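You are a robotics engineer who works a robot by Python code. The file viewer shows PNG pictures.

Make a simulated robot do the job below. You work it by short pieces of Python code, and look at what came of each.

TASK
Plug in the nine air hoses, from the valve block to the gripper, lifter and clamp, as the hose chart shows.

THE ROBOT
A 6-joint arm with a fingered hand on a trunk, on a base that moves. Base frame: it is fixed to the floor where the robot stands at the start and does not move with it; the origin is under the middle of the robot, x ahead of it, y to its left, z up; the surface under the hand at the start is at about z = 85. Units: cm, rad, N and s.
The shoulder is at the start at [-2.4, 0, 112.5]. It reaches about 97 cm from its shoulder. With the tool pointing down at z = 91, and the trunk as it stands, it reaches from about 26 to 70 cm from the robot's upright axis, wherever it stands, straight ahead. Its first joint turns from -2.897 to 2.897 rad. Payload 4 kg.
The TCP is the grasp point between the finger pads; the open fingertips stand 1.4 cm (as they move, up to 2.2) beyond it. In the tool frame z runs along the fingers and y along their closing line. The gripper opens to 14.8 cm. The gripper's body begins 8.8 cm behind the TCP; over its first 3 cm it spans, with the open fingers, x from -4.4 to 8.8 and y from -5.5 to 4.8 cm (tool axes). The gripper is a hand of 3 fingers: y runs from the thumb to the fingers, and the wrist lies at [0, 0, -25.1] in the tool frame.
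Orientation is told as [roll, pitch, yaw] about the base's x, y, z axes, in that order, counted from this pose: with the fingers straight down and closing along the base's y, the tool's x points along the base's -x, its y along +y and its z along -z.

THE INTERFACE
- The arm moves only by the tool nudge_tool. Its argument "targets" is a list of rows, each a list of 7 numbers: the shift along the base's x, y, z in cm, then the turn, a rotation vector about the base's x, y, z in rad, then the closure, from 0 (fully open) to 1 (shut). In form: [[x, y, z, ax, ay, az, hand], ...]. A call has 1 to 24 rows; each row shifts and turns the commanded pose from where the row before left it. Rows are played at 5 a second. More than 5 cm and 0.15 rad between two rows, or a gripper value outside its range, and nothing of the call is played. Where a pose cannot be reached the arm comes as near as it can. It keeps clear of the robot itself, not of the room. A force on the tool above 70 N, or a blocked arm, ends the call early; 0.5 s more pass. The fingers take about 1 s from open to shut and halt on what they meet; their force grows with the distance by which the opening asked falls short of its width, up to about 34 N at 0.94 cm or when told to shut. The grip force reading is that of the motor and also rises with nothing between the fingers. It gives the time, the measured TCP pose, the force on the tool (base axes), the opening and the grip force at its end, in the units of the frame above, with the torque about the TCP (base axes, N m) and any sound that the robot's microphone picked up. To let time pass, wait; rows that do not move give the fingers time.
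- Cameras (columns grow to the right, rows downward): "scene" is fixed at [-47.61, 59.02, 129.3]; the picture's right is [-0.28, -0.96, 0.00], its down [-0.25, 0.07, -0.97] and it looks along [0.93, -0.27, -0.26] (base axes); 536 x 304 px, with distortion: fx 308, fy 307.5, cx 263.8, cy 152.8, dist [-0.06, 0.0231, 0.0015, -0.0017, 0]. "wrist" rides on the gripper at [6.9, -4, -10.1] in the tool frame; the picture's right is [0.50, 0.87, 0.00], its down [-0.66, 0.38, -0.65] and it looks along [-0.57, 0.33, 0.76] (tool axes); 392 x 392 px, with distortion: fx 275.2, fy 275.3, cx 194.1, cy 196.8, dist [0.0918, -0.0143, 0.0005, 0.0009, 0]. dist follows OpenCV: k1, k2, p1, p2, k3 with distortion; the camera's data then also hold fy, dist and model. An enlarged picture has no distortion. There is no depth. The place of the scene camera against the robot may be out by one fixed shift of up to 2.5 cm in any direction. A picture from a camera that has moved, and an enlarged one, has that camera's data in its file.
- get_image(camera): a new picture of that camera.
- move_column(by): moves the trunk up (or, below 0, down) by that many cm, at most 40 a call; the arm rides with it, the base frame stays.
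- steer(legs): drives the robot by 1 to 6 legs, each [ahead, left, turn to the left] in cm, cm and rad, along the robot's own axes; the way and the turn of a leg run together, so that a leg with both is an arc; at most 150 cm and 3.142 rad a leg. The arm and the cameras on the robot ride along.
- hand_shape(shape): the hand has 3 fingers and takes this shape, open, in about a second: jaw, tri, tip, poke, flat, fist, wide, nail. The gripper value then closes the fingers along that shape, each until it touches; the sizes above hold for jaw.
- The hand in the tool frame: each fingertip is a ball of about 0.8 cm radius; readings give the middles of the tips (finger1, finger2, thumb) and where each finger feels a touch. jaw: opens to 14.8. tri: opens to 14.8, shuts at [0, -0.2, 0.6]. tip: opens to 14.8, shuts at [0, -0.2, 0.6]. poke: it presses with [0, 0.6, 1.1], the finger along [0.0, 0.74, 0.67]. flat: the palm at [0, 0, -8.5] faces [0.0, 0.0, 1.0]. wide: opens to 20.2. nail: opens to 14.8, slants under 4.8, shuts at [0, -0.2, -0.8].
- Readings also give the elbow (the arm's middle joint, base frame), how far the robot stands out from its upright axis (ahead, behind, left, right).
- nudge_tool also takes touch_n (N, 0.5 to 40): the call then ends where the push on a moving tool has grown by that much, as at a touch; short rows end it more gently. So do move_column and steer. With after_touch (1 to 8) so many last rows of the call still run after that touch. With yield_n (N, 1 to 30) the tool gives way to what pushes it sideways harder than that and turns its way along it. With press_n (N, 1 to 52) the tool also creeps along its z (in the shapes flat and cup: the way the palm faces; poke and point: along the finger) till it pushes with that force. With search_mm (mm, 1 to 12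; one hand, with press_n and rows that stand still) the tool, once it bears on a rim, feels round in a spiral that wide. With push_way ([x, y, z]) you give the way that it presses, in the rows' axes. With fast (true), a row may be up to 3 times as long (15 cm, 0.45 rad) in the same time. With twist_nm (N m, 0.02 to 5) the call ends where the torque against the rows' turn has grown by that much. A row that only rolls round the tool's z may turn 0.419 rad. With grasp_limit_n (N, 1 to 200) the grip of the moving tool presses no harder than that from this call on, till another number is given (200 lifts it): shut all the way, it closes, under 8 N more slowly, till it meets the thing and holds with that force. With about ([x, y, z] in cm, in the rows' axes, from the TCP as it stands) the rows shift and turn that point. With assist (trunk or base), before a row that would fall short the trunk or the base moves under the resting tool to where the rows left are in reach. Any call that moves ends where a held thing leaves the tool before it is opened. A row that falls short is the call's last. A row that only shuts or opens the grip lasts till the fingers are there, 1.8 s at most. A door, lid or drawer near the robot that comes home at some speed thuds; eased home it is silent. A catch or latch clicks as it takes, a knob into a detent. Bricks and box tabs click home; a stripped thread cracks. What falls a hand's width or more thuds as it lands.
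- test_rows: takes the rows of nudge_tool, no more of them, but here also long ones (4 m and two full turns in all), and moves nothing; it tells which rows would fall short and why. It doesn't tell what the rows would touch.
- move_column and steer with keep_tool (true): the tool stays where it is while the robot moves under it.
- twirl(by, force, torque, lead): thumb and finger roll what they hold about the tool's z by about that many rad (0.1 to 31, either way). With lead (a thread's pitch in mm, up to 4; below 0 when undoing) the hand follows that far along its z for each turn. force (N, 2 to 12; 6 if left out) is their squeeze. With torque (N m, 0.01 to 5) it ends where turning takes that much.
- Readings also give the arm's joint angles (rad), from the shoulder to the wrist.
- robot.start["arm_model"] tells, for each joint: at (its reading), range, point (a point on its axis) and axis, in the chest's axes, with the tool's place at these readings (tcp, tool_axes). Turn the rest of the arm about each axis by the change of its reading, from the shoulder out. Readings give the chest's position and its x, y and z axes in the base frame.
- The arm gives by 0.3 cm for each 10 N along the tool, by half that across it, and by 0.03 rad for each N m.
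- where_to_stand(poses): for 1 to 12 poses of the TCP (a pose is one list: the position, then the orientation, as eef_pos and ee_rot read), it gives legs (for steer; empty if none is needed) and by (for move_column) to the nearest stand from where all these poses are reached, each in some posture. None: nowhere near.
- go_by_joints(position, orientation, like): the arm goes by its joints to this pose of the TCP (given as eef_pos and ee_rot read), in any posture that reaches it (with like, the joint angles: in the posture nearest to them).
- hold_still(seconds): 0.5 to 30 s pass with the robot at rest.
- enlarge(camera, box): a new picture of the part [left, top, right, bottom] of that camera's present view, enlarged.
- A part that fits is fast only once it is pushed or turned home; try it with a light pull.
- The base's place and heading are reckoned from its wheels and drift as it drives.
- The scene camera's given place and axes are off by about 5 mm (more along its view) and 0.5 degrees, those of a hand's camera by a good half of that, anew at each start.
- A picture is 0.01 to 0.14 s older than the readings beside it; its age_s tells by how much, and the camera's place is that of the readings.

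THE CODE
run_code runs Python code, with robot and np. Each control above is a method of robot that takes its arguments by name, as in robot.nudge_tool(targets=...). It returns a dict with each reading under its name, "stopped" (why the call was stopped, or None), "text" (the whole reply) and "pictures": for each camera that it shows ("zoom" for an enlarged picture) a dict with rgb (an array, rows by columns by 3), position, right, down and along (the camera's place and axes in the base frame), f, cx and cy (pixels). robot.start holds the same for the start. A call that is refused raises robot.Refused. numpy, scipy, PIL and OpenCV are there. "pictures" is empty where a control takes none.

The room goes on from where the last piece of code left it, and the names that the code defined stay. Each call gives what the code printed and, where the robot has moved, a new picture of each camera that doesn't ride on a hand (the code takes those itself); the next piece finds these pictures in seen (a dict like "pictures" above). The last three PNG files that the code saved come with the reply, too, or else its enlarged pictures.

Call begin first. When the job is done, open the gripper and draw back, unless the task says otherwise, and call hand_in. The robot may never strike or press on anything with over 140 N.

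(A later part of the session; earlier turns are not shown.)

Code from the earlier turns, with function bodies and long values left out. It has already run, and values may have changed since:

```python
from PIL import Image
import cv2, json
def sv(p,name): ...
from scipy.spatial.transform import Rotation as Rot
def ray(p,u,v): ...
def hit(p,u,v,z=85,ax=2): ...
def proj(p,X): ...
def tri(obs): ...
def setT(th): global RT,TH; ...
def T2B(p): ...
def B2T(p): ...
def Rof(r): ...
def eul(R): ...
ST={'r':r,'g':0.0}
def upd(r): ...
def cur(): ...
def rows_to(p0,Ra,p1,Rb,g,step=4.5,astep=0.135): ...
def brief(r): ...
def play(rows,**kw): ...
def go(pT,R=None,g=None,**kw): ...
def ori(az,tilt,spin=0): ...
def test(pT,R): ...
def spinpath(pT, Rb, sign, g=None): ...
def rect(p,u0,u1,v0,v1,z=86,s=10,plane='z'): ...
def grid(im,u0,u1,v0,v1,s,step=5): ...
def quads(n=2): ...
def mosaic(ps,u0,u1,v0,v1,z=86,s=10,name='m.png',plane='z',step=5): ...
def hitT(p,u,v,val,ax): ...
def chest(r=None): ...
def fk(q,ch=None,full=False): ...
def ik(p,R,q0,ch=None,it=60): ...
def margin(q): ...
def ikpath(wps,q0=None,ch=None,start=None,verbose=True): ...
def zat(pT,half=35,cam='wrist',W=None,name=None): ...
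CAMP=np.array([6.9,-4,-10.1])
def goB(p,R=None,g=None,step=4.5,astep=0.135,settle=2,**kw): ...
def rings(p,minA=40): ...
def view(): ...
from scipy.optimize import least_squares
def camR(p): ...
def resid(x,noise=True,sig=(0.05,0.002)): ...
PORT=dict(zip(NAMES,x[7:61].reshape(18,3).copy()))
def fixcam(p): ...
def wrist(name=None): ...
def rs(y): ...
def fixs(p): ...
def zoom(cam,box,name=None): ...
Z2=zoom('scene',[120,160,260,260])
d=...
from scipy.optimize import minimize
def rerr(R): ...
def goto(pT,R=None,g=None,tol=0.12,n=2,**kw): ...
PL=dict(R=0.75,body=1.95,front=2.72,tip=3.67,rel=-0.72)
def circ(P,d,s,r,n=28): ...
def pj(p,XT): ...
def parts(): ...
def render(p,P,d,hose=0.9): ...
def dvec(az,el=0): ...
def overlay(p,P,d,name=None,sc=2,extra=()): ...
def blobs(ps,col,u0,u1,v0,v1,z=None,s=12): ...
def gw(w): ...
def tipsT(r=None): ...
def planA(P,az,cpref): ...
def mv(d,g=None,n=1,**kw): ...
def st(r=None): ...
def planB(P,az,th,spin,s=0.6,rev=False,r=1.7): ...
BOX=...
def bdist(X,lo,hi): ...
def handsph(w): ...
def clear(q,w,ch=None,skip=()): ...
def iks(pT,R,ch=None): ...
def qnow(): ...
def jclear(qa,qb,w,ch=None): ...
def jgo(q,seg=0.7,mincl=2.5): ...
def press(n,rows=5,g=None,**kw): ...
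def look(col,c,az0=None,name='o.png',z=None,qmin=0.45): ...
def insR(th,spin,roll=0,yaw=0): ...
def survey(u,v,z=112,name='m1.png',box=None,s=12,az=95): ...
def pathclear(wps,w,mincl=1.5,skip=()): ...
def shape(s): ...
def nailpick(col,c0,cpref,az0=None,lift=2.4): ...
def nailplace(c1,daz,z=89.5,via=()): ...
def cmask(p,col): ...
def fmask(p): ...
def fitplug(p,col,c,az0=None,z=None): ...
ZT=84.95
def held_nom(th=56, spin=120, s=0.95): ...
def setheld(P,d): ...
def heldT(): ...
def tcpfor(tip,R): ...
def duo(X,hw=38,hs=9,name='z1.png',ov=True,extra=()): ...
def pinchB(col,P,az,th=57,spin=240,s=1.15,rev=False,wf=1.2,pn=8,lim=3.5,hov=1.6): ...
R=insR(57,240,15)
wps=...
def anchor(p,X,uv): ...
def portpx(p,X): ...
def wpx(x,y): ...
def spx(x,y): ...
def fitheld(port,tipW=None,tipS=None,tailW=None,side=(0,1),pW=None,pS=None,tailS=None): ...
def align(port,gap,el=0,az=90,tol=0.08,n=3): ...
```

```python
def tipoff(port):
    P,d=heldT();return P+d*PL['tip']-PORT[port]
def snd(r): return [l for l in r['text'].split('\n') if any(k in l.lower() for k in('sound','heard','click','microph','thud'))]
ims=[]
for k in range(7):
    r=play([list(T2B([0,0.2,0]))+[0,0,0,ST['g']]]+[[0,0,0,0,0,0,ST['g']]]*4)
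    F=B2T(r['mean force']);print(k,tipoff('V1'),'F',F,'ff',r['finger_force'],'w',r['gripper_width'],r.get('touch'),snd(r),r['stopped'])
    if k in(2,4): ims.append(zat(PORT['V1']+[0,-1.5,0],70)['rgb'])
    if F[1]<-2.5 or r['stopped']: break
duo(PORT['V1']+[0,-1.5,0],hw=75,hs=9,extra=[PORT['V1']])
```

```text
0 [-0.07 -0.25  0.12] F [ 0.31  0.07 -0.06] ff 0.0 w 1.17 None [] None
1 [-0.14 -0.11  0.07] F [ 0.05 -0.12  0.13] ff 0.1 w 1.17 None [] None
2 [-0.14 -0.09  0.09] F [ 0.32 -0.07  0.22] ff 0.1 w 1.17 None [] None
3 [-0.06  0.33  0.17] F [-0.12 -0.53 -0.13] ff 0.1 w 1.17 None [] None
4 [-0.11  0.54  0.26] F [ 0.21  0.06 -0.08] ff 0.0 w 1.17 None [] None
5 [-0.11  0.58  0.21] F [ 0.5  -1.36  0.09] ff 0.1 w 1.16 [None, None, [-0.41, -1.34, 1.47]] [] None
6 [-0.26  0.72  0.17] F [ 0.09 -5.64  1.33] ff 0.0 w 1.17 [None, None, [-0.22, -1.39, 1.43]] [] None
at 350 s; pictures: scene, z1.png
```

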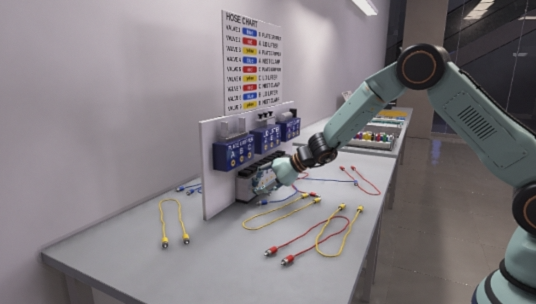

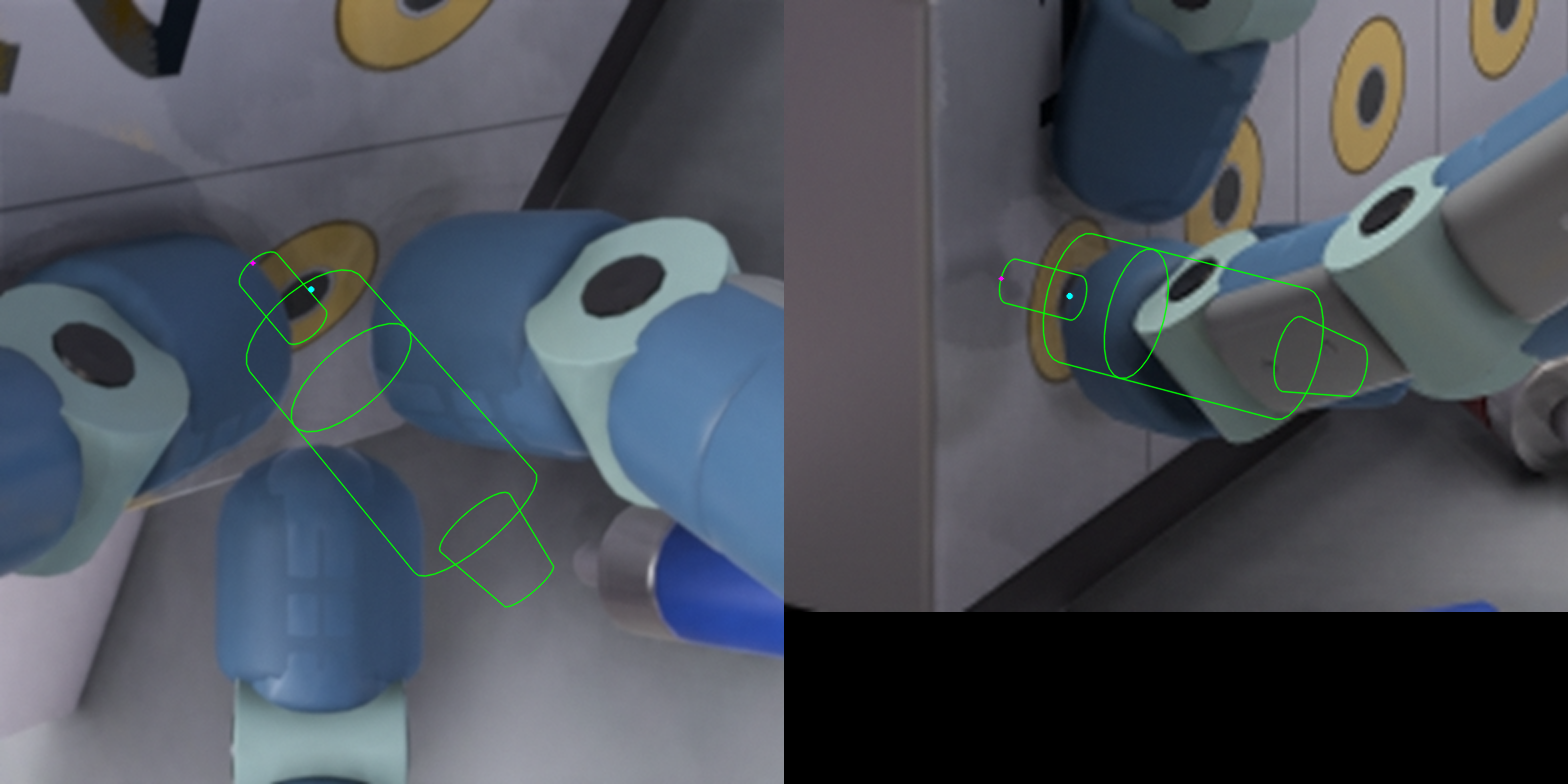

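```python
r=mv([0,-6,3],n=4);r=mv([0,-6,10],n=4)
survey(22,40,box=(-10,60,18,62))
```

```text
blue [(5.82, 52.61), (39.05, 29.39)]
red [(14.64, 55.43), (19.91, 40.28)]
yellow [(17.04, 42.63), (15.25, 37.8), (14.13, 29.11), (15.16, 23.52)]
at 355 s; pictures: scene, m1.png
```

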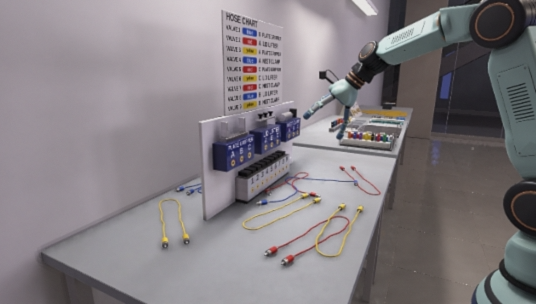

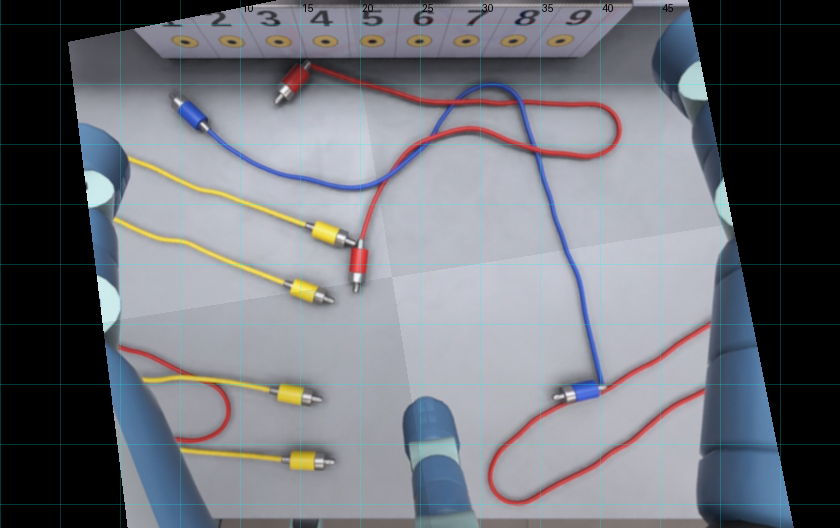

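```python
def fithand(col,side=(0,1),Z=None,free=False,th=57,spin=240):
    """fit held plug in wrist zoom; axis through the pinch middle"""
    p,R=cur();Z=Z or zat(heldT()[0]+heldT()[1]*1.2,70)
    Wt=(1-2*cmask(Z,col))*(1-fmask(Z));tp=tipsT();mid=tp[list(side)].mean(0);P0,d0=heldT()
    a=tp[side[0]]-tp[side[1]];a-=(a@d0)*d0;a/=np.linalg.norm(a);b=np.cross(d0,a)
    if b@(tp[[k for k in range(3) if k not in side][0]]-mid)<0: b=-b
    s0=(mid-P0)@d0
    def mk(y):
        d=d0+a*y[1]*0.3+b*y[2]*0.3;d/=np.linalg.norm(d);return mid+a*y[3]*0.5+b*y[4]-d*(s0+y[0]),d
    def cost(y): return float((render(Z,*mk(y),hose=0.25)*Wt).sum())+150*((y[3]*0.5/0.08)**2+(y[4]/(1 if free else 0.2))**2+(y[1]*0.3/0.1)**2)*0.3
    y=np.zeros(5)
    for sc in(0.3,0.1):
        s=minimize(cost,y,method='Nelder-Mead',options=dict(initial_simplex=np.vstack([y,y+sc*np.eye(5)]),xatol=0.02,fatol=3,maxfev=250));y=s.x
    P,d=mk(y);setheld(P,d);ST['Zw']=Z
    q=-(render(Z,P,d,hose=0.25)*Wt).sum()/max(1,(render(Z,P,d,hose=0.25)*(1-fmask(Z))).sum())
    print('inhand s %.2f up %.2f lat %.2f az %.1f el %.1f q %.2f'%(s0+y[0],y[4],y[3]*.5,np.degrees(np.arctan2(d[1],d[0])),np.degrees(np.arcsin(d[2])),q))
    return Z,q
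r=go([8,44,98],ori(115,50,200),g=gw(9));brief(r)
P,az=look('blue',(5.8,52.6),135,z=85.65)
for a in (az,az-10,az-15):
    X,R=planB(P,a,57,240,s=1.1,r=1.5)
    try: print(a,pathclear([(X+[0,-3,5],R),(X+[0,0,1.6],R),(X,R)],4.6,mincl=0))
    except Exception as e: print(e)
```

```text
T [ 8.11 43.97 98.24] rot [-0.741, 0.512, -2.959] F [-0.12  0.57 -0.3 ] w 8.87 ff 0.0 stop None q [0.414, 0.222, 0.0, 1.943, 1.447, 0.672, 0.471]
plug blue [ 6.87 51.94 85.65] az 136.5 q 0.93
136.4553236621291 (1.49, 'L', 'cam')
126.4553236621291 (1.79, 'valve', 'tip')
121.4553236621291 (1.64, 'valve', 'tip')
at 357 s; pictures: scene, o.png
```

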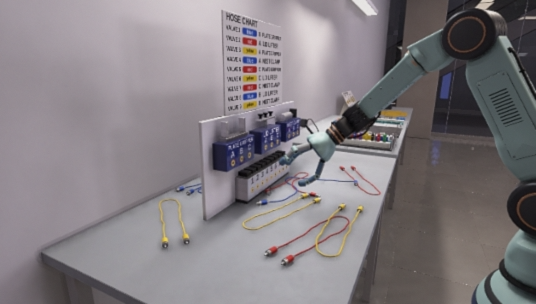

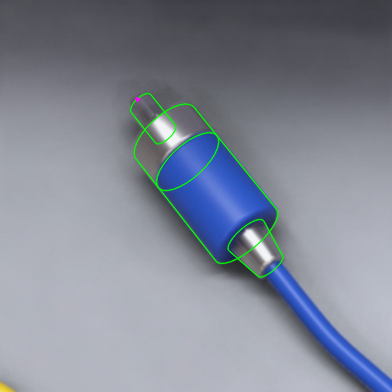

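```python
def pinchB(col,P,az,th=57,spin=240,s=1.0,rev=False,wf=1.2,lim=3,hov=1.6,daz=0):
    X,R=planB(P,az+daz,th,spin,s=s,rev=rev,r=1.5)
    r=goto(X+[0,0,hov],R,g=gw(4.6),tol=0.2)
    P,az=look(col,(P+dvec(az))[:2],az0=az,name=None,z=85.65);ims=[ST['ov']]
    X,R=planB(P+dvec(az)*s-dvec(az+daz)*s,az+daz,th,spin,s=s,rev=rev,r=1.5)
    r=goto(X+[0,0,0.9],R,g=gw(3),tol=0.1)
    r=go(X+[0,0,-0.4],R,step=0.2,touch_n=2.5);print('touch z',tipsT()[:,2],r.get('touch'))
    mv([0,0,0.12])
    r=mv([0,0,0],g=gw(2.1),n=4,grasp_limit_n=lim)
    r=press(4,rows=6);print('tips z',tipsT()[:,2],r.get('touch'))
    r=press(4,rows=6,g=gw(wf));st();tp=tipsT();ss=((tp-P)@dvec(az))[:2].mean();print('tips z',tp[:,2],'s',ss)
    ims.append(zoom('wrist',[110,90,290,270])['rgb']);ST['ims']=ims
    ST['hp'],ST['hd']=held_nom(th,spin,ss)
    return P,az
def holding(): 
    t=ST['r'].get('touch');return t is not None and sum(x is not None for x in t)>=2 and ST['r']['gripper_width']>1.3
def seq(wps,step=1.5,astep=0.1,settle=1,**kw):
    p0,Ra=cur();rows=[]
    for pT,Rb in wps:
        rows+=rows_to(p0,Ra,T2B(pT),Rb,ST['g'],step,astep);p0,Ra=T2B(pT),Rb
    return play(rows+[[0,0,0,0,0,0,ST['g']]]*settle,**kw)
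def wanchor(port,Z):
    pW=portpx(Z,PORT[port])
    if pW is None: print('no port seen');return np.zeros(3)
    return B2T(anchor(Z,PORT[port],pW)['position']-Z['position'])
X,R=planB(P,az-5,57,240,s=1.0,r=1.5)
go(X+[0,-3,5],R,g=gw(4.6))
P,az=pinchB('blue',P,az,daz=-5);t0=ST['r']['t'];ims=ST['ims']
R=insR(57,240,15);X0=B2T(cur()[0])
r=seq([(X0+[0,0,1],cur()[1]),(tcpfor(PORT['V1']-[0,1.6,0],R),R)]);st()
if holding():
    Z,q=fithand('blue',Z=zat(PORT['V1']+[0,-2.3,0],75));off=wanchor('V1',Z);ims.append(overlay(Z,*heldT(),sc=1));print('off',off,tipoff('V1'))
    e=tipoff('V1')+off
    r=mv([-e[0],-e[1]-0.4,-e[2]],n=2);st();print(tipoff('V1')+off)
    ims.append(overlay(zat(PORT['V1']+[0,-1.5,0],75),*heldT(),sc=1));Zs=zat(PORT['V1']+[0,-1,0],9,'scene',name='z2.png')
    e=tipoff('V1')+off
    r=play([list(T2B([-e[0],0.1,-e[2]]))+[0,0,0,ST['g']]]+[list(T2B([0,0.15,0]))+[0,0,0,ST['g']]]*8,touch_n=3);st();print(tipoff('V1')+off,snd(r),'t',r['t']-t0)
    ims.append(overlay(zat(PORT['V1']+[0,-1.5,0],75),*heldT(),sc=1));Zs=zat(PORT['V1']+[0,-1,0],9,'scene',name='z3.png')
Image.fromarray(np.hstack(ims)).save('z1.png')
```

```text
plug blue [ 6.87 51.9  85.65] az 137.4 q 0.93
STOPPED stopped in row 4: the force on the tool changed by as much as was asked; the commanded pose now lies on the row's line, as far along as the tool got
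touch z [85.86 85.9  88.73] [[2.32, 1.8, 1.13], [-2.28, 1.77, 1.08], None]
tips z [85.82 85.91 88.05] [[1.92, 1.48, 1.09], [-1.9, 1.52, 1.11], None]
T [ 6.31 52.5  86.68] F [-0.13 -0.21  0.67] w 1.98 ff 2.9 tips [[1.38, 0.65, 0.49], [-1.37, 0.69, 0.5], [0.01, -1.32, 0.34]] touch [[0.81, 0.8, 0.45], [-0.73, 0.68, 0.51], None] | None []
tips z [85.87 85.83 87.61] s 0.8703467107899214
T [ 6.85 52.44 89.97] F [ 0.07  0.07 -0.6 ] w 1.98 ff 3.2 tips [[1.38, 0.65, 0.49], [-1.37, 0.69, 0.5], [0.01, -1.32, 0.34]] touch [[0.69, 0.82, 0.52], [-0.78, 0.83, 0.58], None] | None []
inhand s 0.72 up -0.20 lat -0.01 az 93.1 el 3.6 q 0.91
off [ 0.03 -0.08 -0.16] [-0.4  -1.76  0.11]
T [ 7.19 54.07 89.86] F [0.08 0.21 0.  ] w 1.98 ff 3.3 tips [[1.38, 0.65, 0.49], [-1.37, 0.69, 0.5], [0.01, -1.32, 0.34]] touch [[0.7, 0.74, 0.52], [-0.85, 0.81, 0.67], None] | None []
[-0.02 -0.21 -0.16]
T [ 7.2  55.35 89.97] F [ 0.5 -2.   0.2] w 1.92 ff 2.2 tips [[1.19, 0.64, 0.36], [-1.21, 0.64, 0.42], [0.03, -1.28, 0.43]] touch [[0.71, 0.99, 1.22], None, [0.34, -1.44, 1.32]] | None []
[-0.01  1.07 -0.05] [] t 6.0
at 379 s; pictures: scene, z2.png, z3.png, z1.png
```

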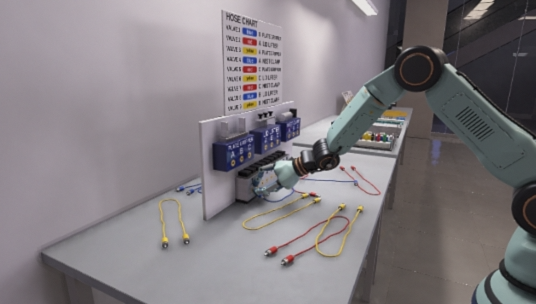

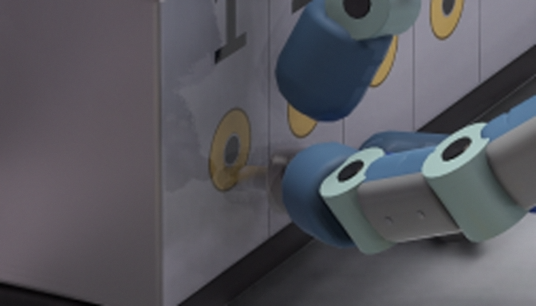

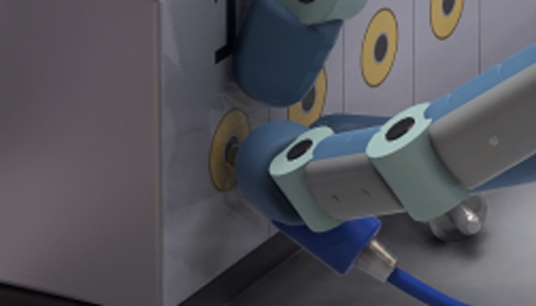

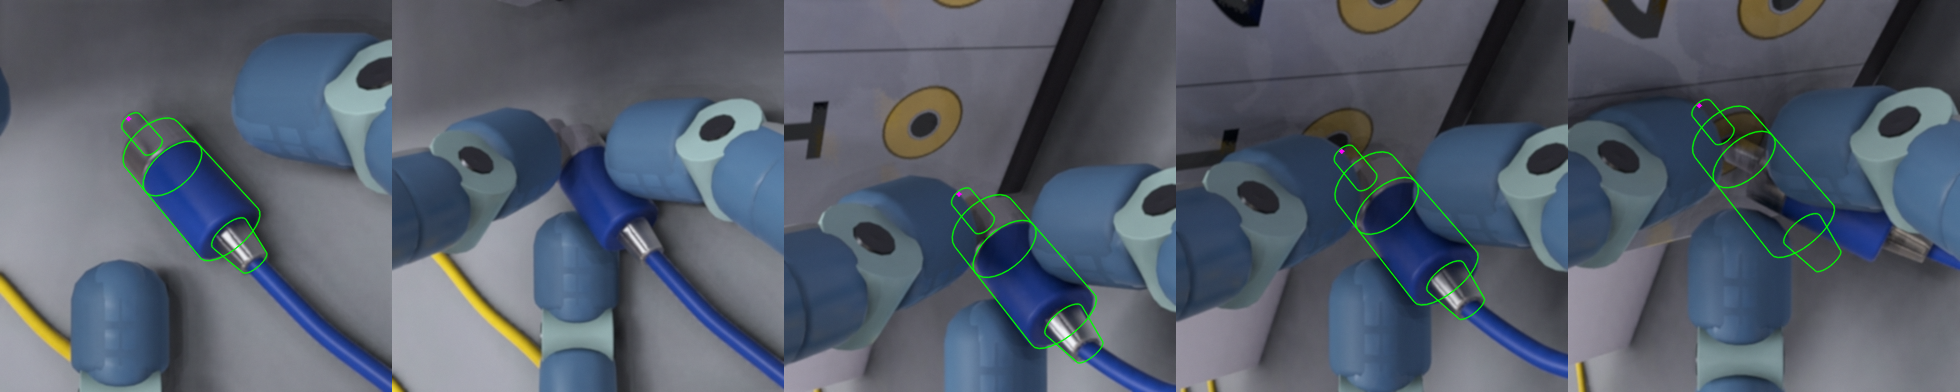

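```python
r=mv([0,-1.0,-0.6],n=4);r=mv([0,-1.5,0],g=gw(3),n=3);r=mv([0,-5,3],n=4);r=mv([0,-6,10],n=4)
survey(22,40,box=(-10,60,14,62))
def edgefit(u,half=5):
    W=wrist();Z=zat([u,19.5,ZT],60,W=W);im,m=rect(Z,u-half,u+half,17.5,21.5,ZT,50);return Z,im
r=goto([22,22,104],ori(100,40,170),g=0,tol=1);brief(r)
Z,im=edgefit(22);mosaic([Z],17,27,17,22,z=ZT,s=70,name='z1.png',step=1)
Z=zoom('scene',[340,230,400,290],'z2.png')
```

```text
blue [(6.33, 53.54), (39.09, 29.43)]
red [(14.46, 55.51), (19.92, 40.37)]
yellow [(17.06, 42.74), (15.25, 37.9), (14.14, 29.18), (15.17, 23.59)]
T [ 22.    22.09 103.91] rot [-0.275, 0.65, -2.59] F [ 0.56 -0.16  0.4 ] w 14.81 ff 0.0 stop None q [0.976, -0.136, 0.0, 2.211, 1.061, 0.916, 0.143]
at 390 s; pictures: scene, m1.png, z1.png, z2.png
```

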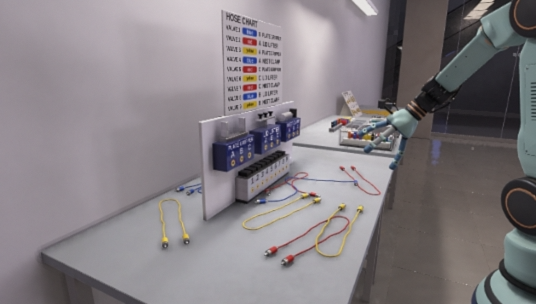

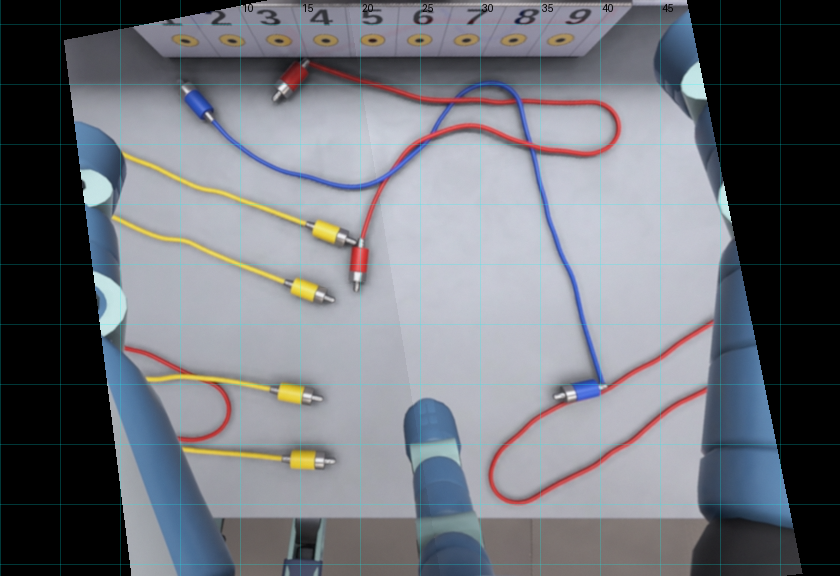

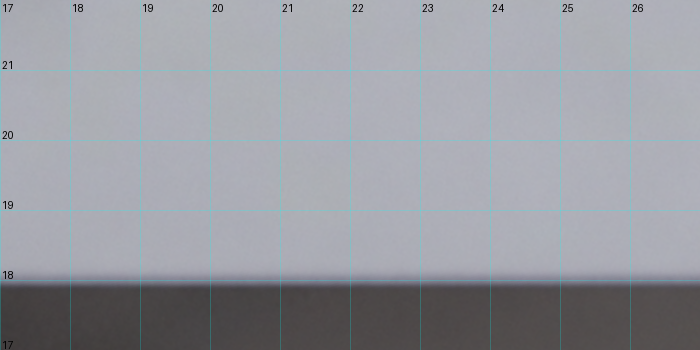

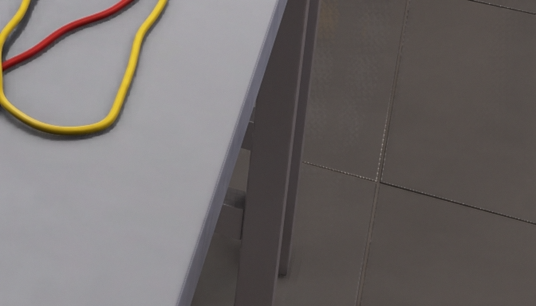

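```python
BOX['table']=([-43,17.95,81],[95,88,84.95]);VE=17.95
def oriR(az,th,spin,roll):
    return Rot.from_rotvec(T2B(dvec(az))*np.radians(roll)).as_matrix()@ori(az,th,spin)
r=go([8,44,98],ori(115,50,200),g=gw(9));brief(r)
P,az=look('blue',(6.3,53.5),125,z=85.65)
X,R=planB(P,az,57,240,s=1.0,r=1.5)
Re=oriR(180,68,240,-45);print(B2T(Re[:,2]),B2T(Re@CAMP))
wps=[(X+[0,-3,5],R),(X,R),(X+[0,-3,3],R),(np.array([22,20,89]),Re),(np.array([22,17.5,86]),Re),(np.array([22,22,92]),Re),(np.array([10,45,92]),insR(80,240,10)),(PORT['V1']+[0,-2,0],insR(80,240,10))]
ikpath(wps)
print(pathclear(wps[:2],4.6,mincl=0))
```

```text
T [ 7.69 43.9  98.07] rot [-0.736, 0.516, -2.956] F [-0.56  0.3   0.3 ] w 9.07 ff 0.0 stop None q [0.403, 0.216, 0.0, 1.953, 1.456, 0.658, 0.464]
plug blue [ 7.11 52.68 85.65] az 130.7 q 0.94
[-0.93  0.26 -0.26] [ 7.87 -0.42 10.18]
  q [0.41 0.56 0.   1.66 1.49 0.91 0.94] margin 0.66 err 0.000 minq6 0.70 elbow [  8.42  10.73 127.86] wrist [ 20.23  34.45 105.34]
  q [0.39 0.7  0.   1.54 1.53 0.89 0.91] margin 0.66 err 0.000 minq6 0.70 elbow [  9.34  13.98 123.57] wrist [ 20.23  37.45 100.34]
  q [0.41 0.59 0.   1.66 1.52 0.91 0.89] margin 0.66 err 0.000 minq6 0.70 elbow [  8.77  11.54 126.86] wrist [ 20.23  34.45 103.34]
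  q [ 1.    0.81  0.    1.64  0.9   1.8  -0.48] margin 0.21 err 0.000 minq6 0.70 elbow [ 24.4    4.65 122.07] wrist [45.24 13.35 95.64]
  q [ 1.03  0.86  0.    1.68  0.86  1.76 -0.55] margin 0.21 err 0.000 minq6 0.70 elbow [ 25.78   4.19 120.67] wrist [45.24 10.85 92.64]
  q [ 0.98  0.77  0.    1.61  0.94  1.83 -0.4 ] margin 0.17 err 0.000 minq6 0.70 elbow [ 23.18   4.83 123.36] wrist [45.24 15.35 98.64]
  q [0.31 0.5  0.   2.24 2.79 1.21 0.31] margin 0.08 err 0.000 minq6 0.70 elbow [  5.71  10.22 129.17] wrist [10.75 20.31 96.28]
  q [0.18 0.67 0.   1.92 2.91 1.04 0.3 ] margin -0.05 err 0.000 minq6 0.70 elbow [  3.86  14.86 124.17] wrist [ 7.56 30.49 93.33]
(1.27, 'valve', 'tip')
at 392 s; pictures: scene, o.png
```

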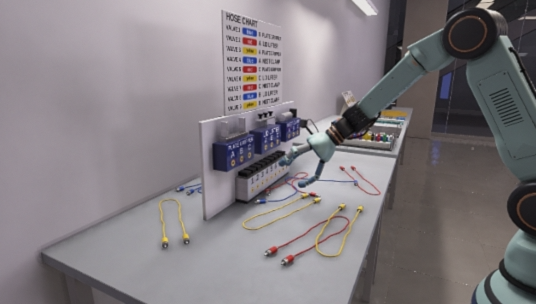

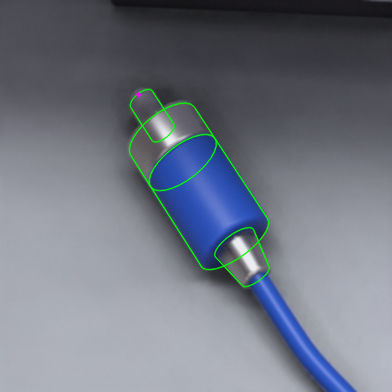

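```python
def edgev(u):
    W=wrist();Z=zat([u,VE,ZT],70,W=W);im,m=rect(Z,u-2,u+2,VE-1.5,VE+1.5,ZT,50)
    g=im.astype(float).mean(2);dg=g[:-4]-g[4:];dg[~(m[:-4]&m[4:])]=0
    k=dg.argmax(0);v=VE+1.5-(np.median(k)+2.5)/50
    return v,np.percentile(k,[25,75]),Z
r=seq([(np.array([15,35,98.]),ori(140,57,240)),(np.array([22,19,91.]),Re)],step=4,astep=0.13)
r=goto([22,17.5,88.5],Re,g=gw(2));brief(r)
v,sp,Z=edgev(19);print(v,sp);overlay(Z,None,None,'z1.png',sc=1,extra=[[u,VE,ZT] for u in np.arange(16,26,1.)])
r=mv([0,1,-3.5],n=14,touch_n=2);st();tp=tipsT();print(tp)
if r.get('touch'): print([B2T(cur()[0]+cur()[1]@np.array(t)) for t in r['touch'] if t is not None])
Z=zat(B2T(cur()[0])+[3,0,2],30,'scene',name='z3.png')
r=mv([0,-0.5,5],n=3)
```

```text
T [22.06 17.48 88.41] rot [-1.182, 0.788, -2.316] F [ 0.28 -0.15  0.2 ] w 2.59 ff 0.0 stop None q [1.042, 0.81, 0.0, 1.691, 0.859, 1.785, -0.529]
17.939999999999998 [73. 73.]
STOPPED stopped in row 11: the force on the tool changed by as much as was asked; the commanded pose now lies on the row's line, as far along as the tool got
T [22.18 17.98 85.96] F [-0.71 -2.17  0.6 ] w 2.02 ff 0.1 tips [[1.49, 0.85, 0.56], [-1.77, 0.78, 0.61], [0.01, -1.8, 0.63]] touch [None, [-1.36, 1.18, 1.15], None] | stopped in row 11: the force on the tool changed by as much as was asked; the commanded pose now lies on the row's line, as far along as the tool got []
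[[21.97 19.73 86.31]
 [21.91 17.4  84.03]
 [20.92 16.96 86.98]]
[array([21.56, 18.09, 83.92])]
at 400 s; pictures: scene, z1.png, z3.png
```

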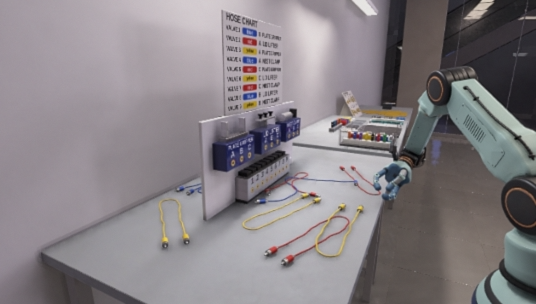

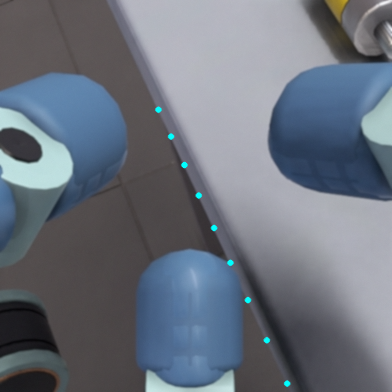

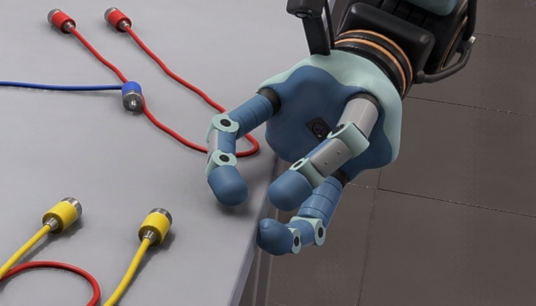

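```python
VE=18.0
def toedge(u,col,via=(),th=68,roll=-45,az=180,push=1.35,tn=7):
    Re=oriR(az,th,240,roll);n=np.array([0,np.sin(np.radians(abs(roll))),-np.cos(np.radians(roll))])
    m=np.array(ST['r']['fingertips'])[:2].mean(0)
    X=np.array([u,VE,ZT])-n*1.45-B2T(Re@m);X0=B2T(cur()[0])
    r=seq([(X0+[0,0,1.5],cur()[1])]+list(via)+[(X+[0,0.5,2],Re),(X,Re)],step=2.5,astep=0.12);st()
    if not holding(): return False
    e=X-B2T(cur()[0]);e-=(e@n)*n
    if np.linalg.norm(e)>0.15: mv(e)
    ST['ims'].append(zoom('wrist',[110,90,290,270])['rgb'])
    r=mv(n*push,n=7,touch_n=tn);st();print('mid depth',(tipsT()[:2].mean(0)-[u,VE,ZT])@n,'lat',(tipsT()[:2].mean(0)-[u,VE,ZT])@np.cross(n,[1,0,0]))
    ST['ims'].append(zoom('wrist',[110,90,290,270])['rgb']);ST['n']=n
    return True
r=seq([(np.array([15,35,98.]),ori(140,57,240))],step=4,astep=0.13)
X,R=planB(P,az,57,240,s=1.0,r=1.5)
go(X+[0,-3,5],R,g=gw(4.6))
P,az=pinchB('blue',P,az,s=1.1);t0=ST['r']['t']
ok=toedge(22,'blue',via=[(np.array([10,45,90.]),ori(145,57,240))]);print(ok,ST['r']['t']-t0)
Image.fromarray(np.hstack(ST['ims'])).save('z1.png')
Z=zat(B2T(cur()[0])+[0,0,0],14,'scene',name='z3.png')
```

```text
plug blue [ 7.1  52.69 85.65] az 131.7 q 0.94
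STOPPED stopped in row 5: the force on the tool changed by as much as was asked; the commanded pose now lies on the row's line, as far along as the tool got
touch z [85.83 85.77 88.7 ] [[2.34, 1.82, 1.09], [-2.27, 1.82, 1.05], None]
tips z [85.88 85.98 88.11] [[1.88, 1.51, 1.14], [-1.88, 1.49, 1.13], None]
T [ 6.35 53.3  86.72] F [-0.02 -0.26  2.84] w 1.2 ff 0.0 tips [[1.38, 0.66, 0.62], [-1.32, 0.62, 0.65], [-0.01, -1.34, 0.62]] touch [[1.11, 0.89, 0.79], [-1.2, 0.88, 0.81], None] | None []
tips z [85.83 85.85 87.5 ] s 1.140616487085136
T [22.16 16.59 86.5 ] F [0.09 0.49 0.1 ] w 1.21 ff 0.0 tips [[1.29, 0.93, 0.74], [-1.29, 0.59, 0.47], [-0.01, -1.34, 0.62]] touch [[0.76, 0.89, 0.7], [-0.68, 0.71, 0.58], None] | None []
False 4.5
at 419 s; pictures: scene, z1.png, z3.png
```

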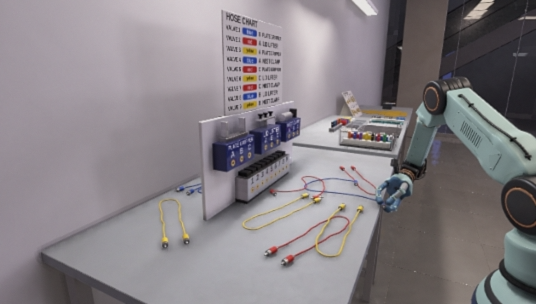

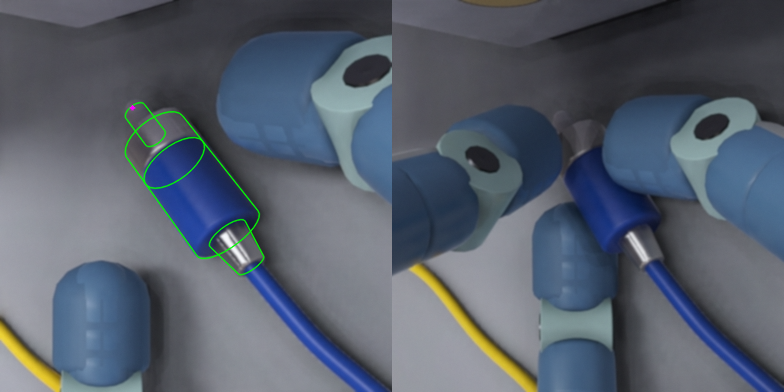

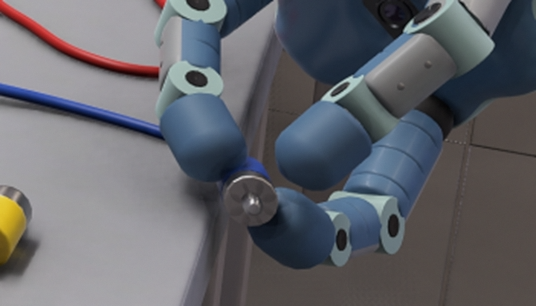

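```python
def holding(): 
    t=ST['r'].get('touch');return t is not None and sum(x is not None for x in t)>=2
u=22;n=np.array([0,1,-1])/np.sqrt(2);ims=[zoom('wrist',[110,90,290,270])['rgb']]
def md(): 
    e=tipsT()[:2].mean(0)-[u,VE,ZT];return round(e@n,2),round(e@np.cross(n,[1,0,0]),2)
print(md())
r=mv(n*1.35,n=7,touch_n=7);st();print(md())
ims.append(zoom('wrist',[110,90,290,270])['rgb']);Image.fromarray(np.hstack(ims)).save('z1.png')
Z=zat(B2T(cur()[0])+[0,0,0],14,'scene',name='z3.png')
```

```text
(np.float64(-1.16), np.float64(-0.1))
STOPPED stopped in row 6: the force on the tool changed by as much as was asked; the commanded pose now lies on the row's line, as far along as the tool got
T [22.33 16.98 86.25] F [-1.14 -2.3   5.4 ] w 1.13 ff 0.0 tips [[1.39, 0.66, 0.7], [-1.01, 0.33, 0.52], [-0.01, -1.34, 0.62]] touch [[0.94, 0.78, 0.61], [-0.53, 0.47, 0.62], None] | stopped in row 6: the force on the tool changed by as much as was asked; the commanded pose now lies on the row's line, as far along as the tool got []
(np.float64(-0.95), np.float64(-0.39))
at 422 s; pictures: scene, z1.png, z3.png
```

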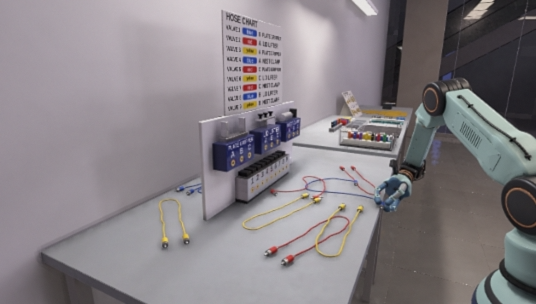

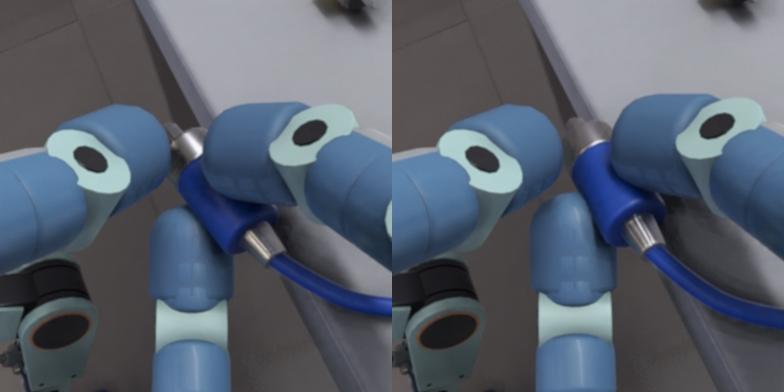

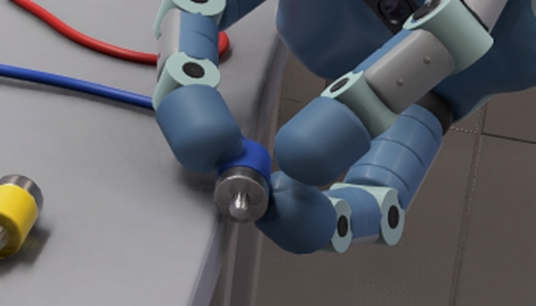

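```python
ims=[]
r=mv([0,0,0],g=gw(1.65),n=4);st();print(md());ims.append(zat(B2T(cur()[0]),12,'scene')['rgb'][:,100:436])
r=mv(n*0.35,n=3,touch_n=4);st();print(md());ims.append(zat(B2T(cur()[0]),12,'scene')['rgb'][:,100:436])
Image.fromarray(np.hstack(ims)).save('z3.png');Z=zoom('wrist',[110,90,290,270],'z1.png')
```

```text
T [22.41 16.75 86.24] F [-1.13 -4.57  2.74] w 1.59 ff 0.0 tips [[0.93, 0.71, 0.43], [-1.58, 1.22, 0.65], [0.0, -1.59, 0.65]] touch [[0.48, 0.93, 0.53], [-0.96, 1.11, 0.66], None] | None []
(np.float64(-0.7), np.float64(0.3))
T [22.35 17.04 85.86] F [ 0.42 -0.16 -0.5 ] w 1.6 ff 0.1 tips [[0.89, 0.83, 0.44], [-0.98, 1.21, 0.59], [0.04, -1.71, 0.59]] touch [[0.42, 0.58, 0.09], [-0.57, 0.52, 0.35], [-0.29, -0.99, 0.69]] | None []
(np.float64(-0.18), np.float64(0.08))
at 426 s; pictures: scene, z3.png, z1.png
```

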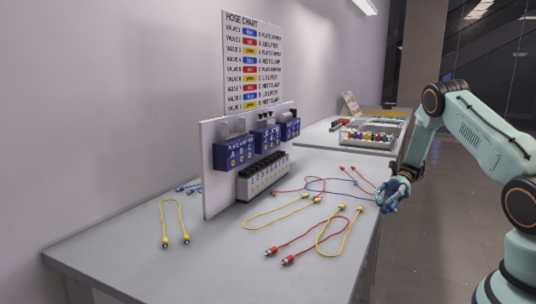

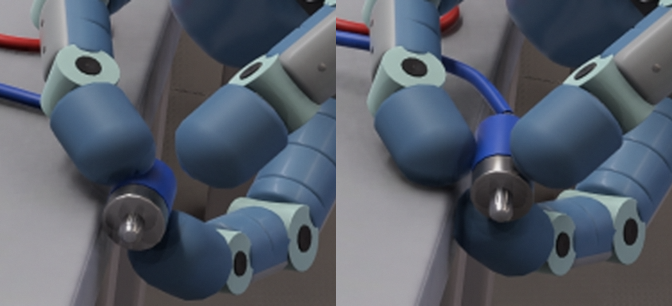

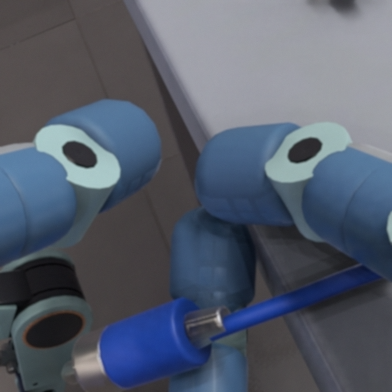

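```python
r=upd(robot.hold_still(seconds=1));st()
W=wrist('w.png');Z=zat(B2T(cur()[0]),35,'scene',name='z3.png');Z=zoom('scene',[230,130,430,250],'z2.png')
```

```text
T [22.37 17.05 85.86] F [0.39 0.38 0.11] w 1.61 ff 0.0 tips [[1.37, 0.82, 0.53], [-1.44, 0.91, 0.57], [0.0, -1.56, 0.62]] touch None | None []
at 427 s; pictures: scene, w.png, z3.png, z2.png
```

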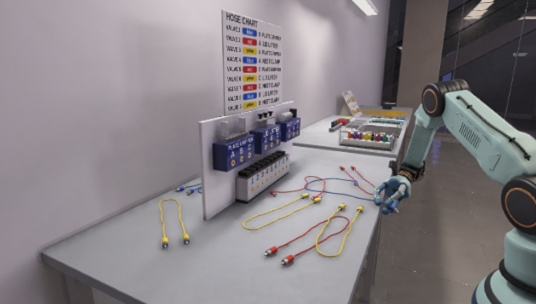

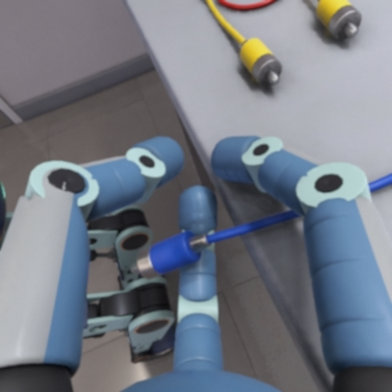

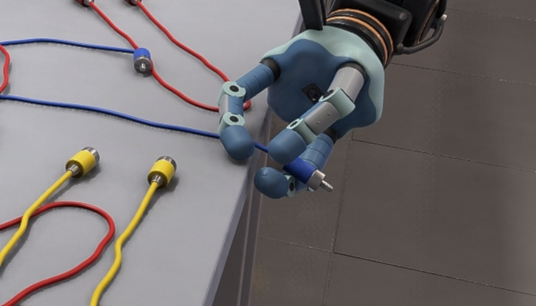

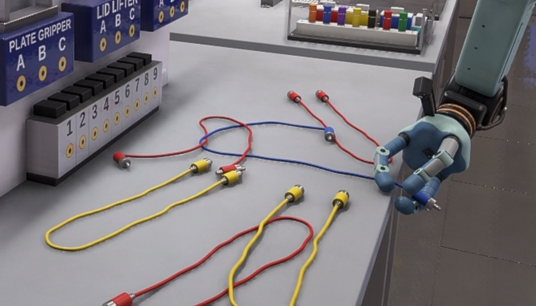

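```python
ims=[]
for w in [3,4.5,6.5]:
    r=mv([0,0,0],g=gw(w),n=4);ims.append(zat([22,16,84],26,'scene')['rgb'][:,70:466])
Image.fromarray(np.hstack(ims)).save('z3.png');W=wrist('w.png')
```

```text
at 432 s; pictures: scene, z3.png, w.png
```

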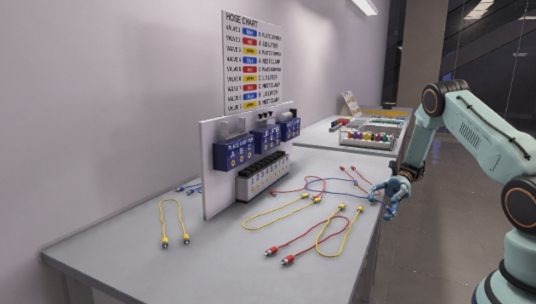

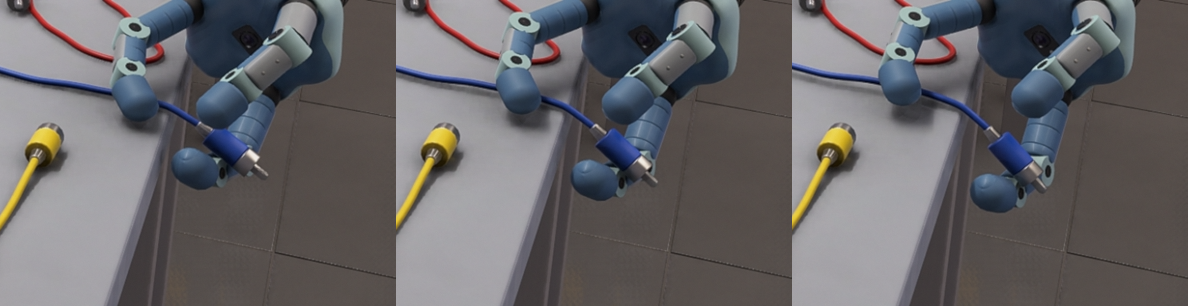

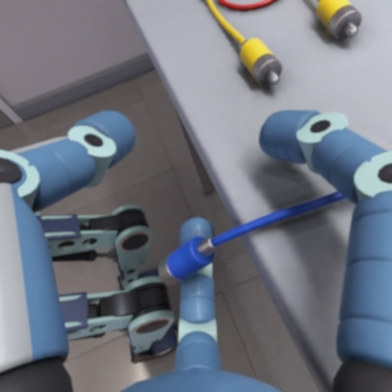

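```python
ims=[]
for w in [9,12]:
    r=mv([0,0,0],g=gw(w),n=4);ims.append(zat([22,16,84],26,'scene')['rgb'][:,70:466])
r=upd(robot.hold_still(seconds=3));ims.append(zat([22,16,84],26,'scene')['rgb'][:,70:466]);st()
Image.fromarray(np.hstack(ims)).save('z3.png');W=wrist('w.png')
```

```text
T [22.37 17.05 85.86] F [ 0.05 -0.01 -0.1 ] w 12.08 ff 0.1 tips [[5.91, 3.39, 0.62], [-5.83, 3.42, 0.62], [-0.03, -6.78, 0.63]] touch None | None []
at 438 s; pictures: scene, z3.png, w.png
```

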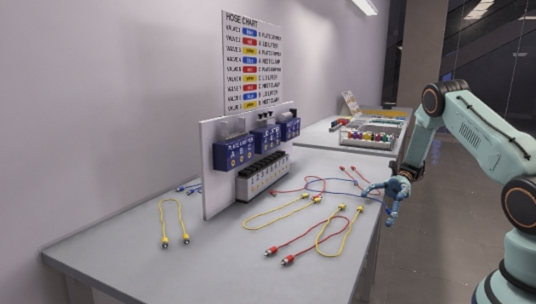

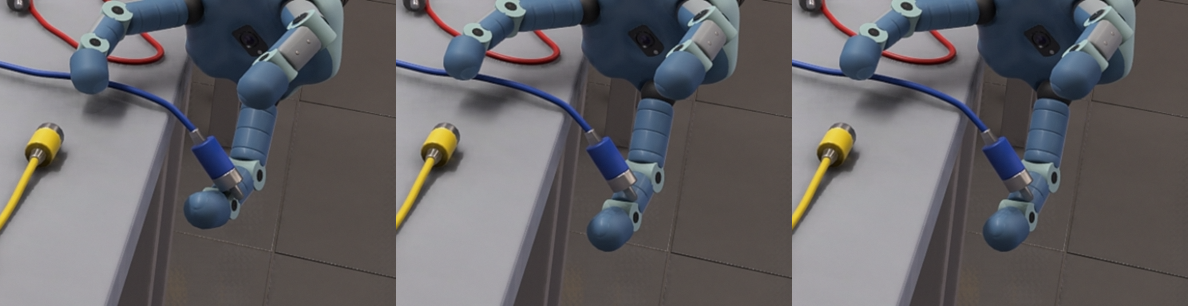

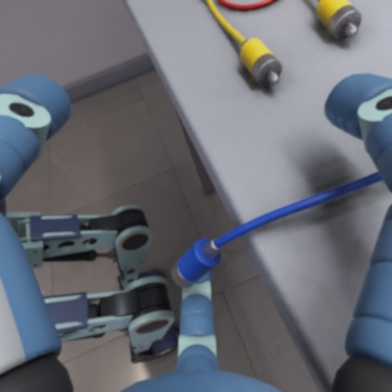

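```python
def centroid(p,col,near=None):
    m=((cmask(p,col)>0.6)&(fmask(p)<0.5)).astype(np.uint8);dt=cv2.distanceTransform(m,cv2.DIST_L2,5)
    if near is not None:
        yy,xx=np.mgrid[:m.shape[0],:m.shape[1]];dt=dt*(np.hypot(xx-near[0],yy-near[1])<near[2])
    k=dt>0.8*dt.max();yy,xx=np.nonzero(k);return xx.mean(),yy.mean()
def fit3(ps,col,az0=270,el0=-60,X0=None,hose=0.4):
    if X0 is None:
        X,e=tri([(p,*centroid(p,col)) for p in ps]);X0=B2T(X)
    Ws=[(1-2*cmask(p,col))*(1-fmask(p)) for p in ps];d0=dvec(az0,el0);a=np.cross(d0,[0,0,1.]);a/=np.linalg.norm(a);b=np.cross(d0,a)
    ar=[max(1,render(p,X0-d0,d0,hose).sum()) for p in ps]
    def mk(y):
        d=d0+a*y[3]+b*y[4];d/=np.linalg.norm(d);return X0+y[:3]-d*PL['body']/2,d
    def cost(y): return sum(float((render(p,*mk(y),hose=hose)*W).sum())/A for p,W,A in zip(ps,Ws,ar))
    y=np.zeros(5)
    for sc in(0.35,0.15,0.06):
        s=minimize(cost,y,method='Nelder-Mead',options=dict(initial_simplex=np.vstack([y,y+sc*np.eye(5)]),xatol=0.01,fatol=1e-3,maxfev=300));y=s.x
    P,d=mk(y);qs=[round(-float((render(p,P,d,hose)*W).sum())/max(1,(render(p,P,d,hose)*(1-fmask(p))).sum()),2) for p,W in zip(ps,Ws)]
    print('fit3',P,'az %.0f el %.0f'%(np.degrees(np.arctan2(d[1],d[0]))%360,np.degrees(np.arcsin(d[2]))),qs)
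    return P,d,qs
r=mv([8,-1,1],n=5);r=mv([0,-2,10],n=4)
Rv=ori(270,0,240)
wps=[(np.array([28,14,98.]),ori(230,30,240)),(np.array([24,14.5,88.]),Rv)];ikpath(wps);pathclear(wps,12)
r=seq(wps,step=4,astep=0.13);r=goto([24,14.5,88],Rv,g=gw(8));brief(r)
Z1=zat([24,15,83],60);Z2=zat([24,15,83],14,'scene')
P,d,qs=fit3([Z1,Z2],'blue')
Image.fromarray(np.hstack([overlay(Z1,P,d,sc=1)[:306],overlay(Z2,P,d,sc=1)])).save('z1.png');W=wrist('w.png')
```

```text
q [ 0.81  0.38  0.    1.57  0.07  1.58 -0.15] margin 0.03 err 0.000 minq6 1.58 elbow [ 11.88   2.5  133.09] wrist [ 36.06  23.6  119.71]
  q [ 0.74  0.14  0.    2.18  0.2   0.7  -0.87] margin 0.03 err 0.000 minq6 0.70 elbow [  5.32  -2.17 137.19] wrist [ 24.01  14.5  113.07]
Traceback (most recent call last):
  File "code68", line 23, in <module>
    wps=[(np.array([28,14,98.]),ori(230,30,240)),(np.array([24,14.5,88.]),Rv)];ikpath(wps);pathclear(wps,12)
                                                                                           ~~~~~~~~~^^^^^^^^
  File "code45", line 11, in pathclear
    if worst[0]<mincl or mm<0.03 or me>0.01: raise Exception('path: %s margin %.2f err %.3f q %s'%(worst,mm,me,q))
                                             ^^^^^^^^^^^^^^^^^^^^^^^^^^^^^^^^^^^^^^^^^^^^^^^^^^^^^^^^^^^^^^^^^^^^^
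Exception: path: (28.87, 'N', 'wrist') margin 0.03 err 0.000 q [ 0.74  0.14  0.    2.18  0.2   0.7  -0.87]
at 440 s; pictures: scene
```

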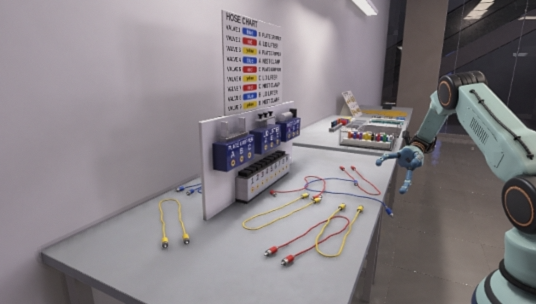

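```python
r=seq(wps,step=4,astep=0.13);r=goto([24,14.5,88],Rv,g=gw(8));brief(r)
Z1=zat([24,15,83],60);Z2=zat([24,15,83],14,'scene')
P,d,qs=fit3([Z1,Z2],'blue')
Image.fromarray(np.hstack([overlay(Z1,P,d,sc=1)[:306],overlay(Z2,P,d,sc=1)])).save('z1.png');W=wrist('w.png')
```

```text
T [23.91 14.45 87.96] rot [-0.002, -0.003, -0.753] F [ 0.41 -0.44 -0.4 ] w 8.01 ff 0.2 stop None q [0.737, 0.138, 0.0, 2.175, 0.194, 0.696, -0.866]
fit3 [24.79 16.36 83.58] az 259 el -48 [np.float32(0.97), np.float32(0.89)]
at 446 s; pictures: scene, z1.png, w.png
```

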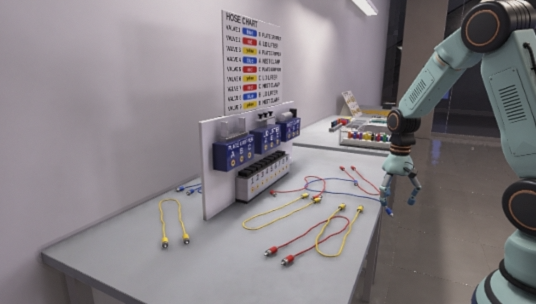

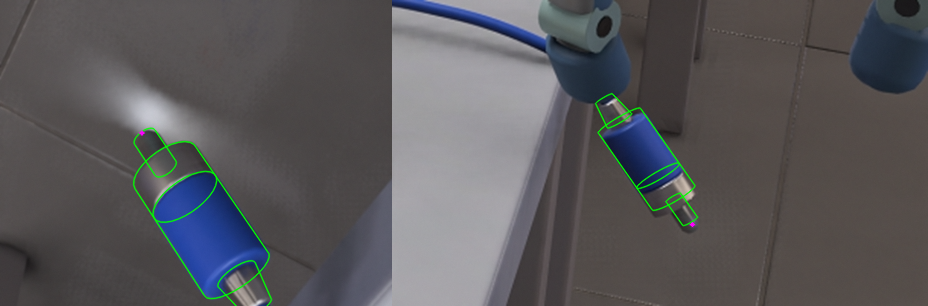

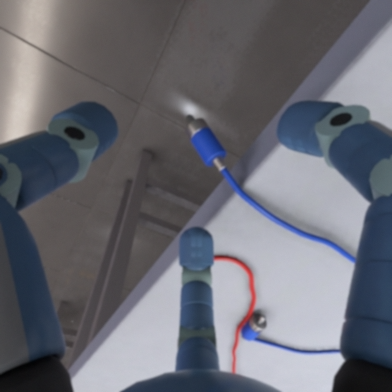

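```python
G=P+d*1.1;Rv=ori(268,0,240)
X=G+[0,-0.4,0.58];print(X)
for w in (2.6,):
    q=ik(T2B(X),Rv,qnow())[0];print(clear(q,w))
r=goto(X+[0,-0.3,4],Rv,g=gw(2.8));mv([0,0,0],n=3)
r=goto(X+[0,0,2.2],Rv,tol=0.1)
r=go(X,Rv,step=0.3,touch_n=2);st()
Z1=zat(G,70);Z2=zat(G,14,'scene')
Image.fromarray(np.hstack([overlay(Z1,P,d,sc=1)[:306],overlay(Z2,P,d,sc=1)])).save('z1.png')
```

```text
[24.65 15.24 83.35]
(0.05, 'table', 'dip')
STOPPED stopped in row 8: the force on the tool changed by as much as was asked; the commanded pose now lies on the row's line, as far along as the tool got
T [24.83 15.25 83.91] F [ 0.35 -2.28 -0.4 ] w 2.82 ff 0.1 tips [[1.79, 0.93, 0.59], [-1.93, 1.2, 0.58], [-0.01, -2.19, 0.57]] touch [[3.38, 2.72, -1.08], None, None] | stopped in row 8: the force on the tool changed by as much as was asked; the commanded pose now lies on the row's line, as far along as the tool got []
at 452 s; pictures: scene, z1.png
```

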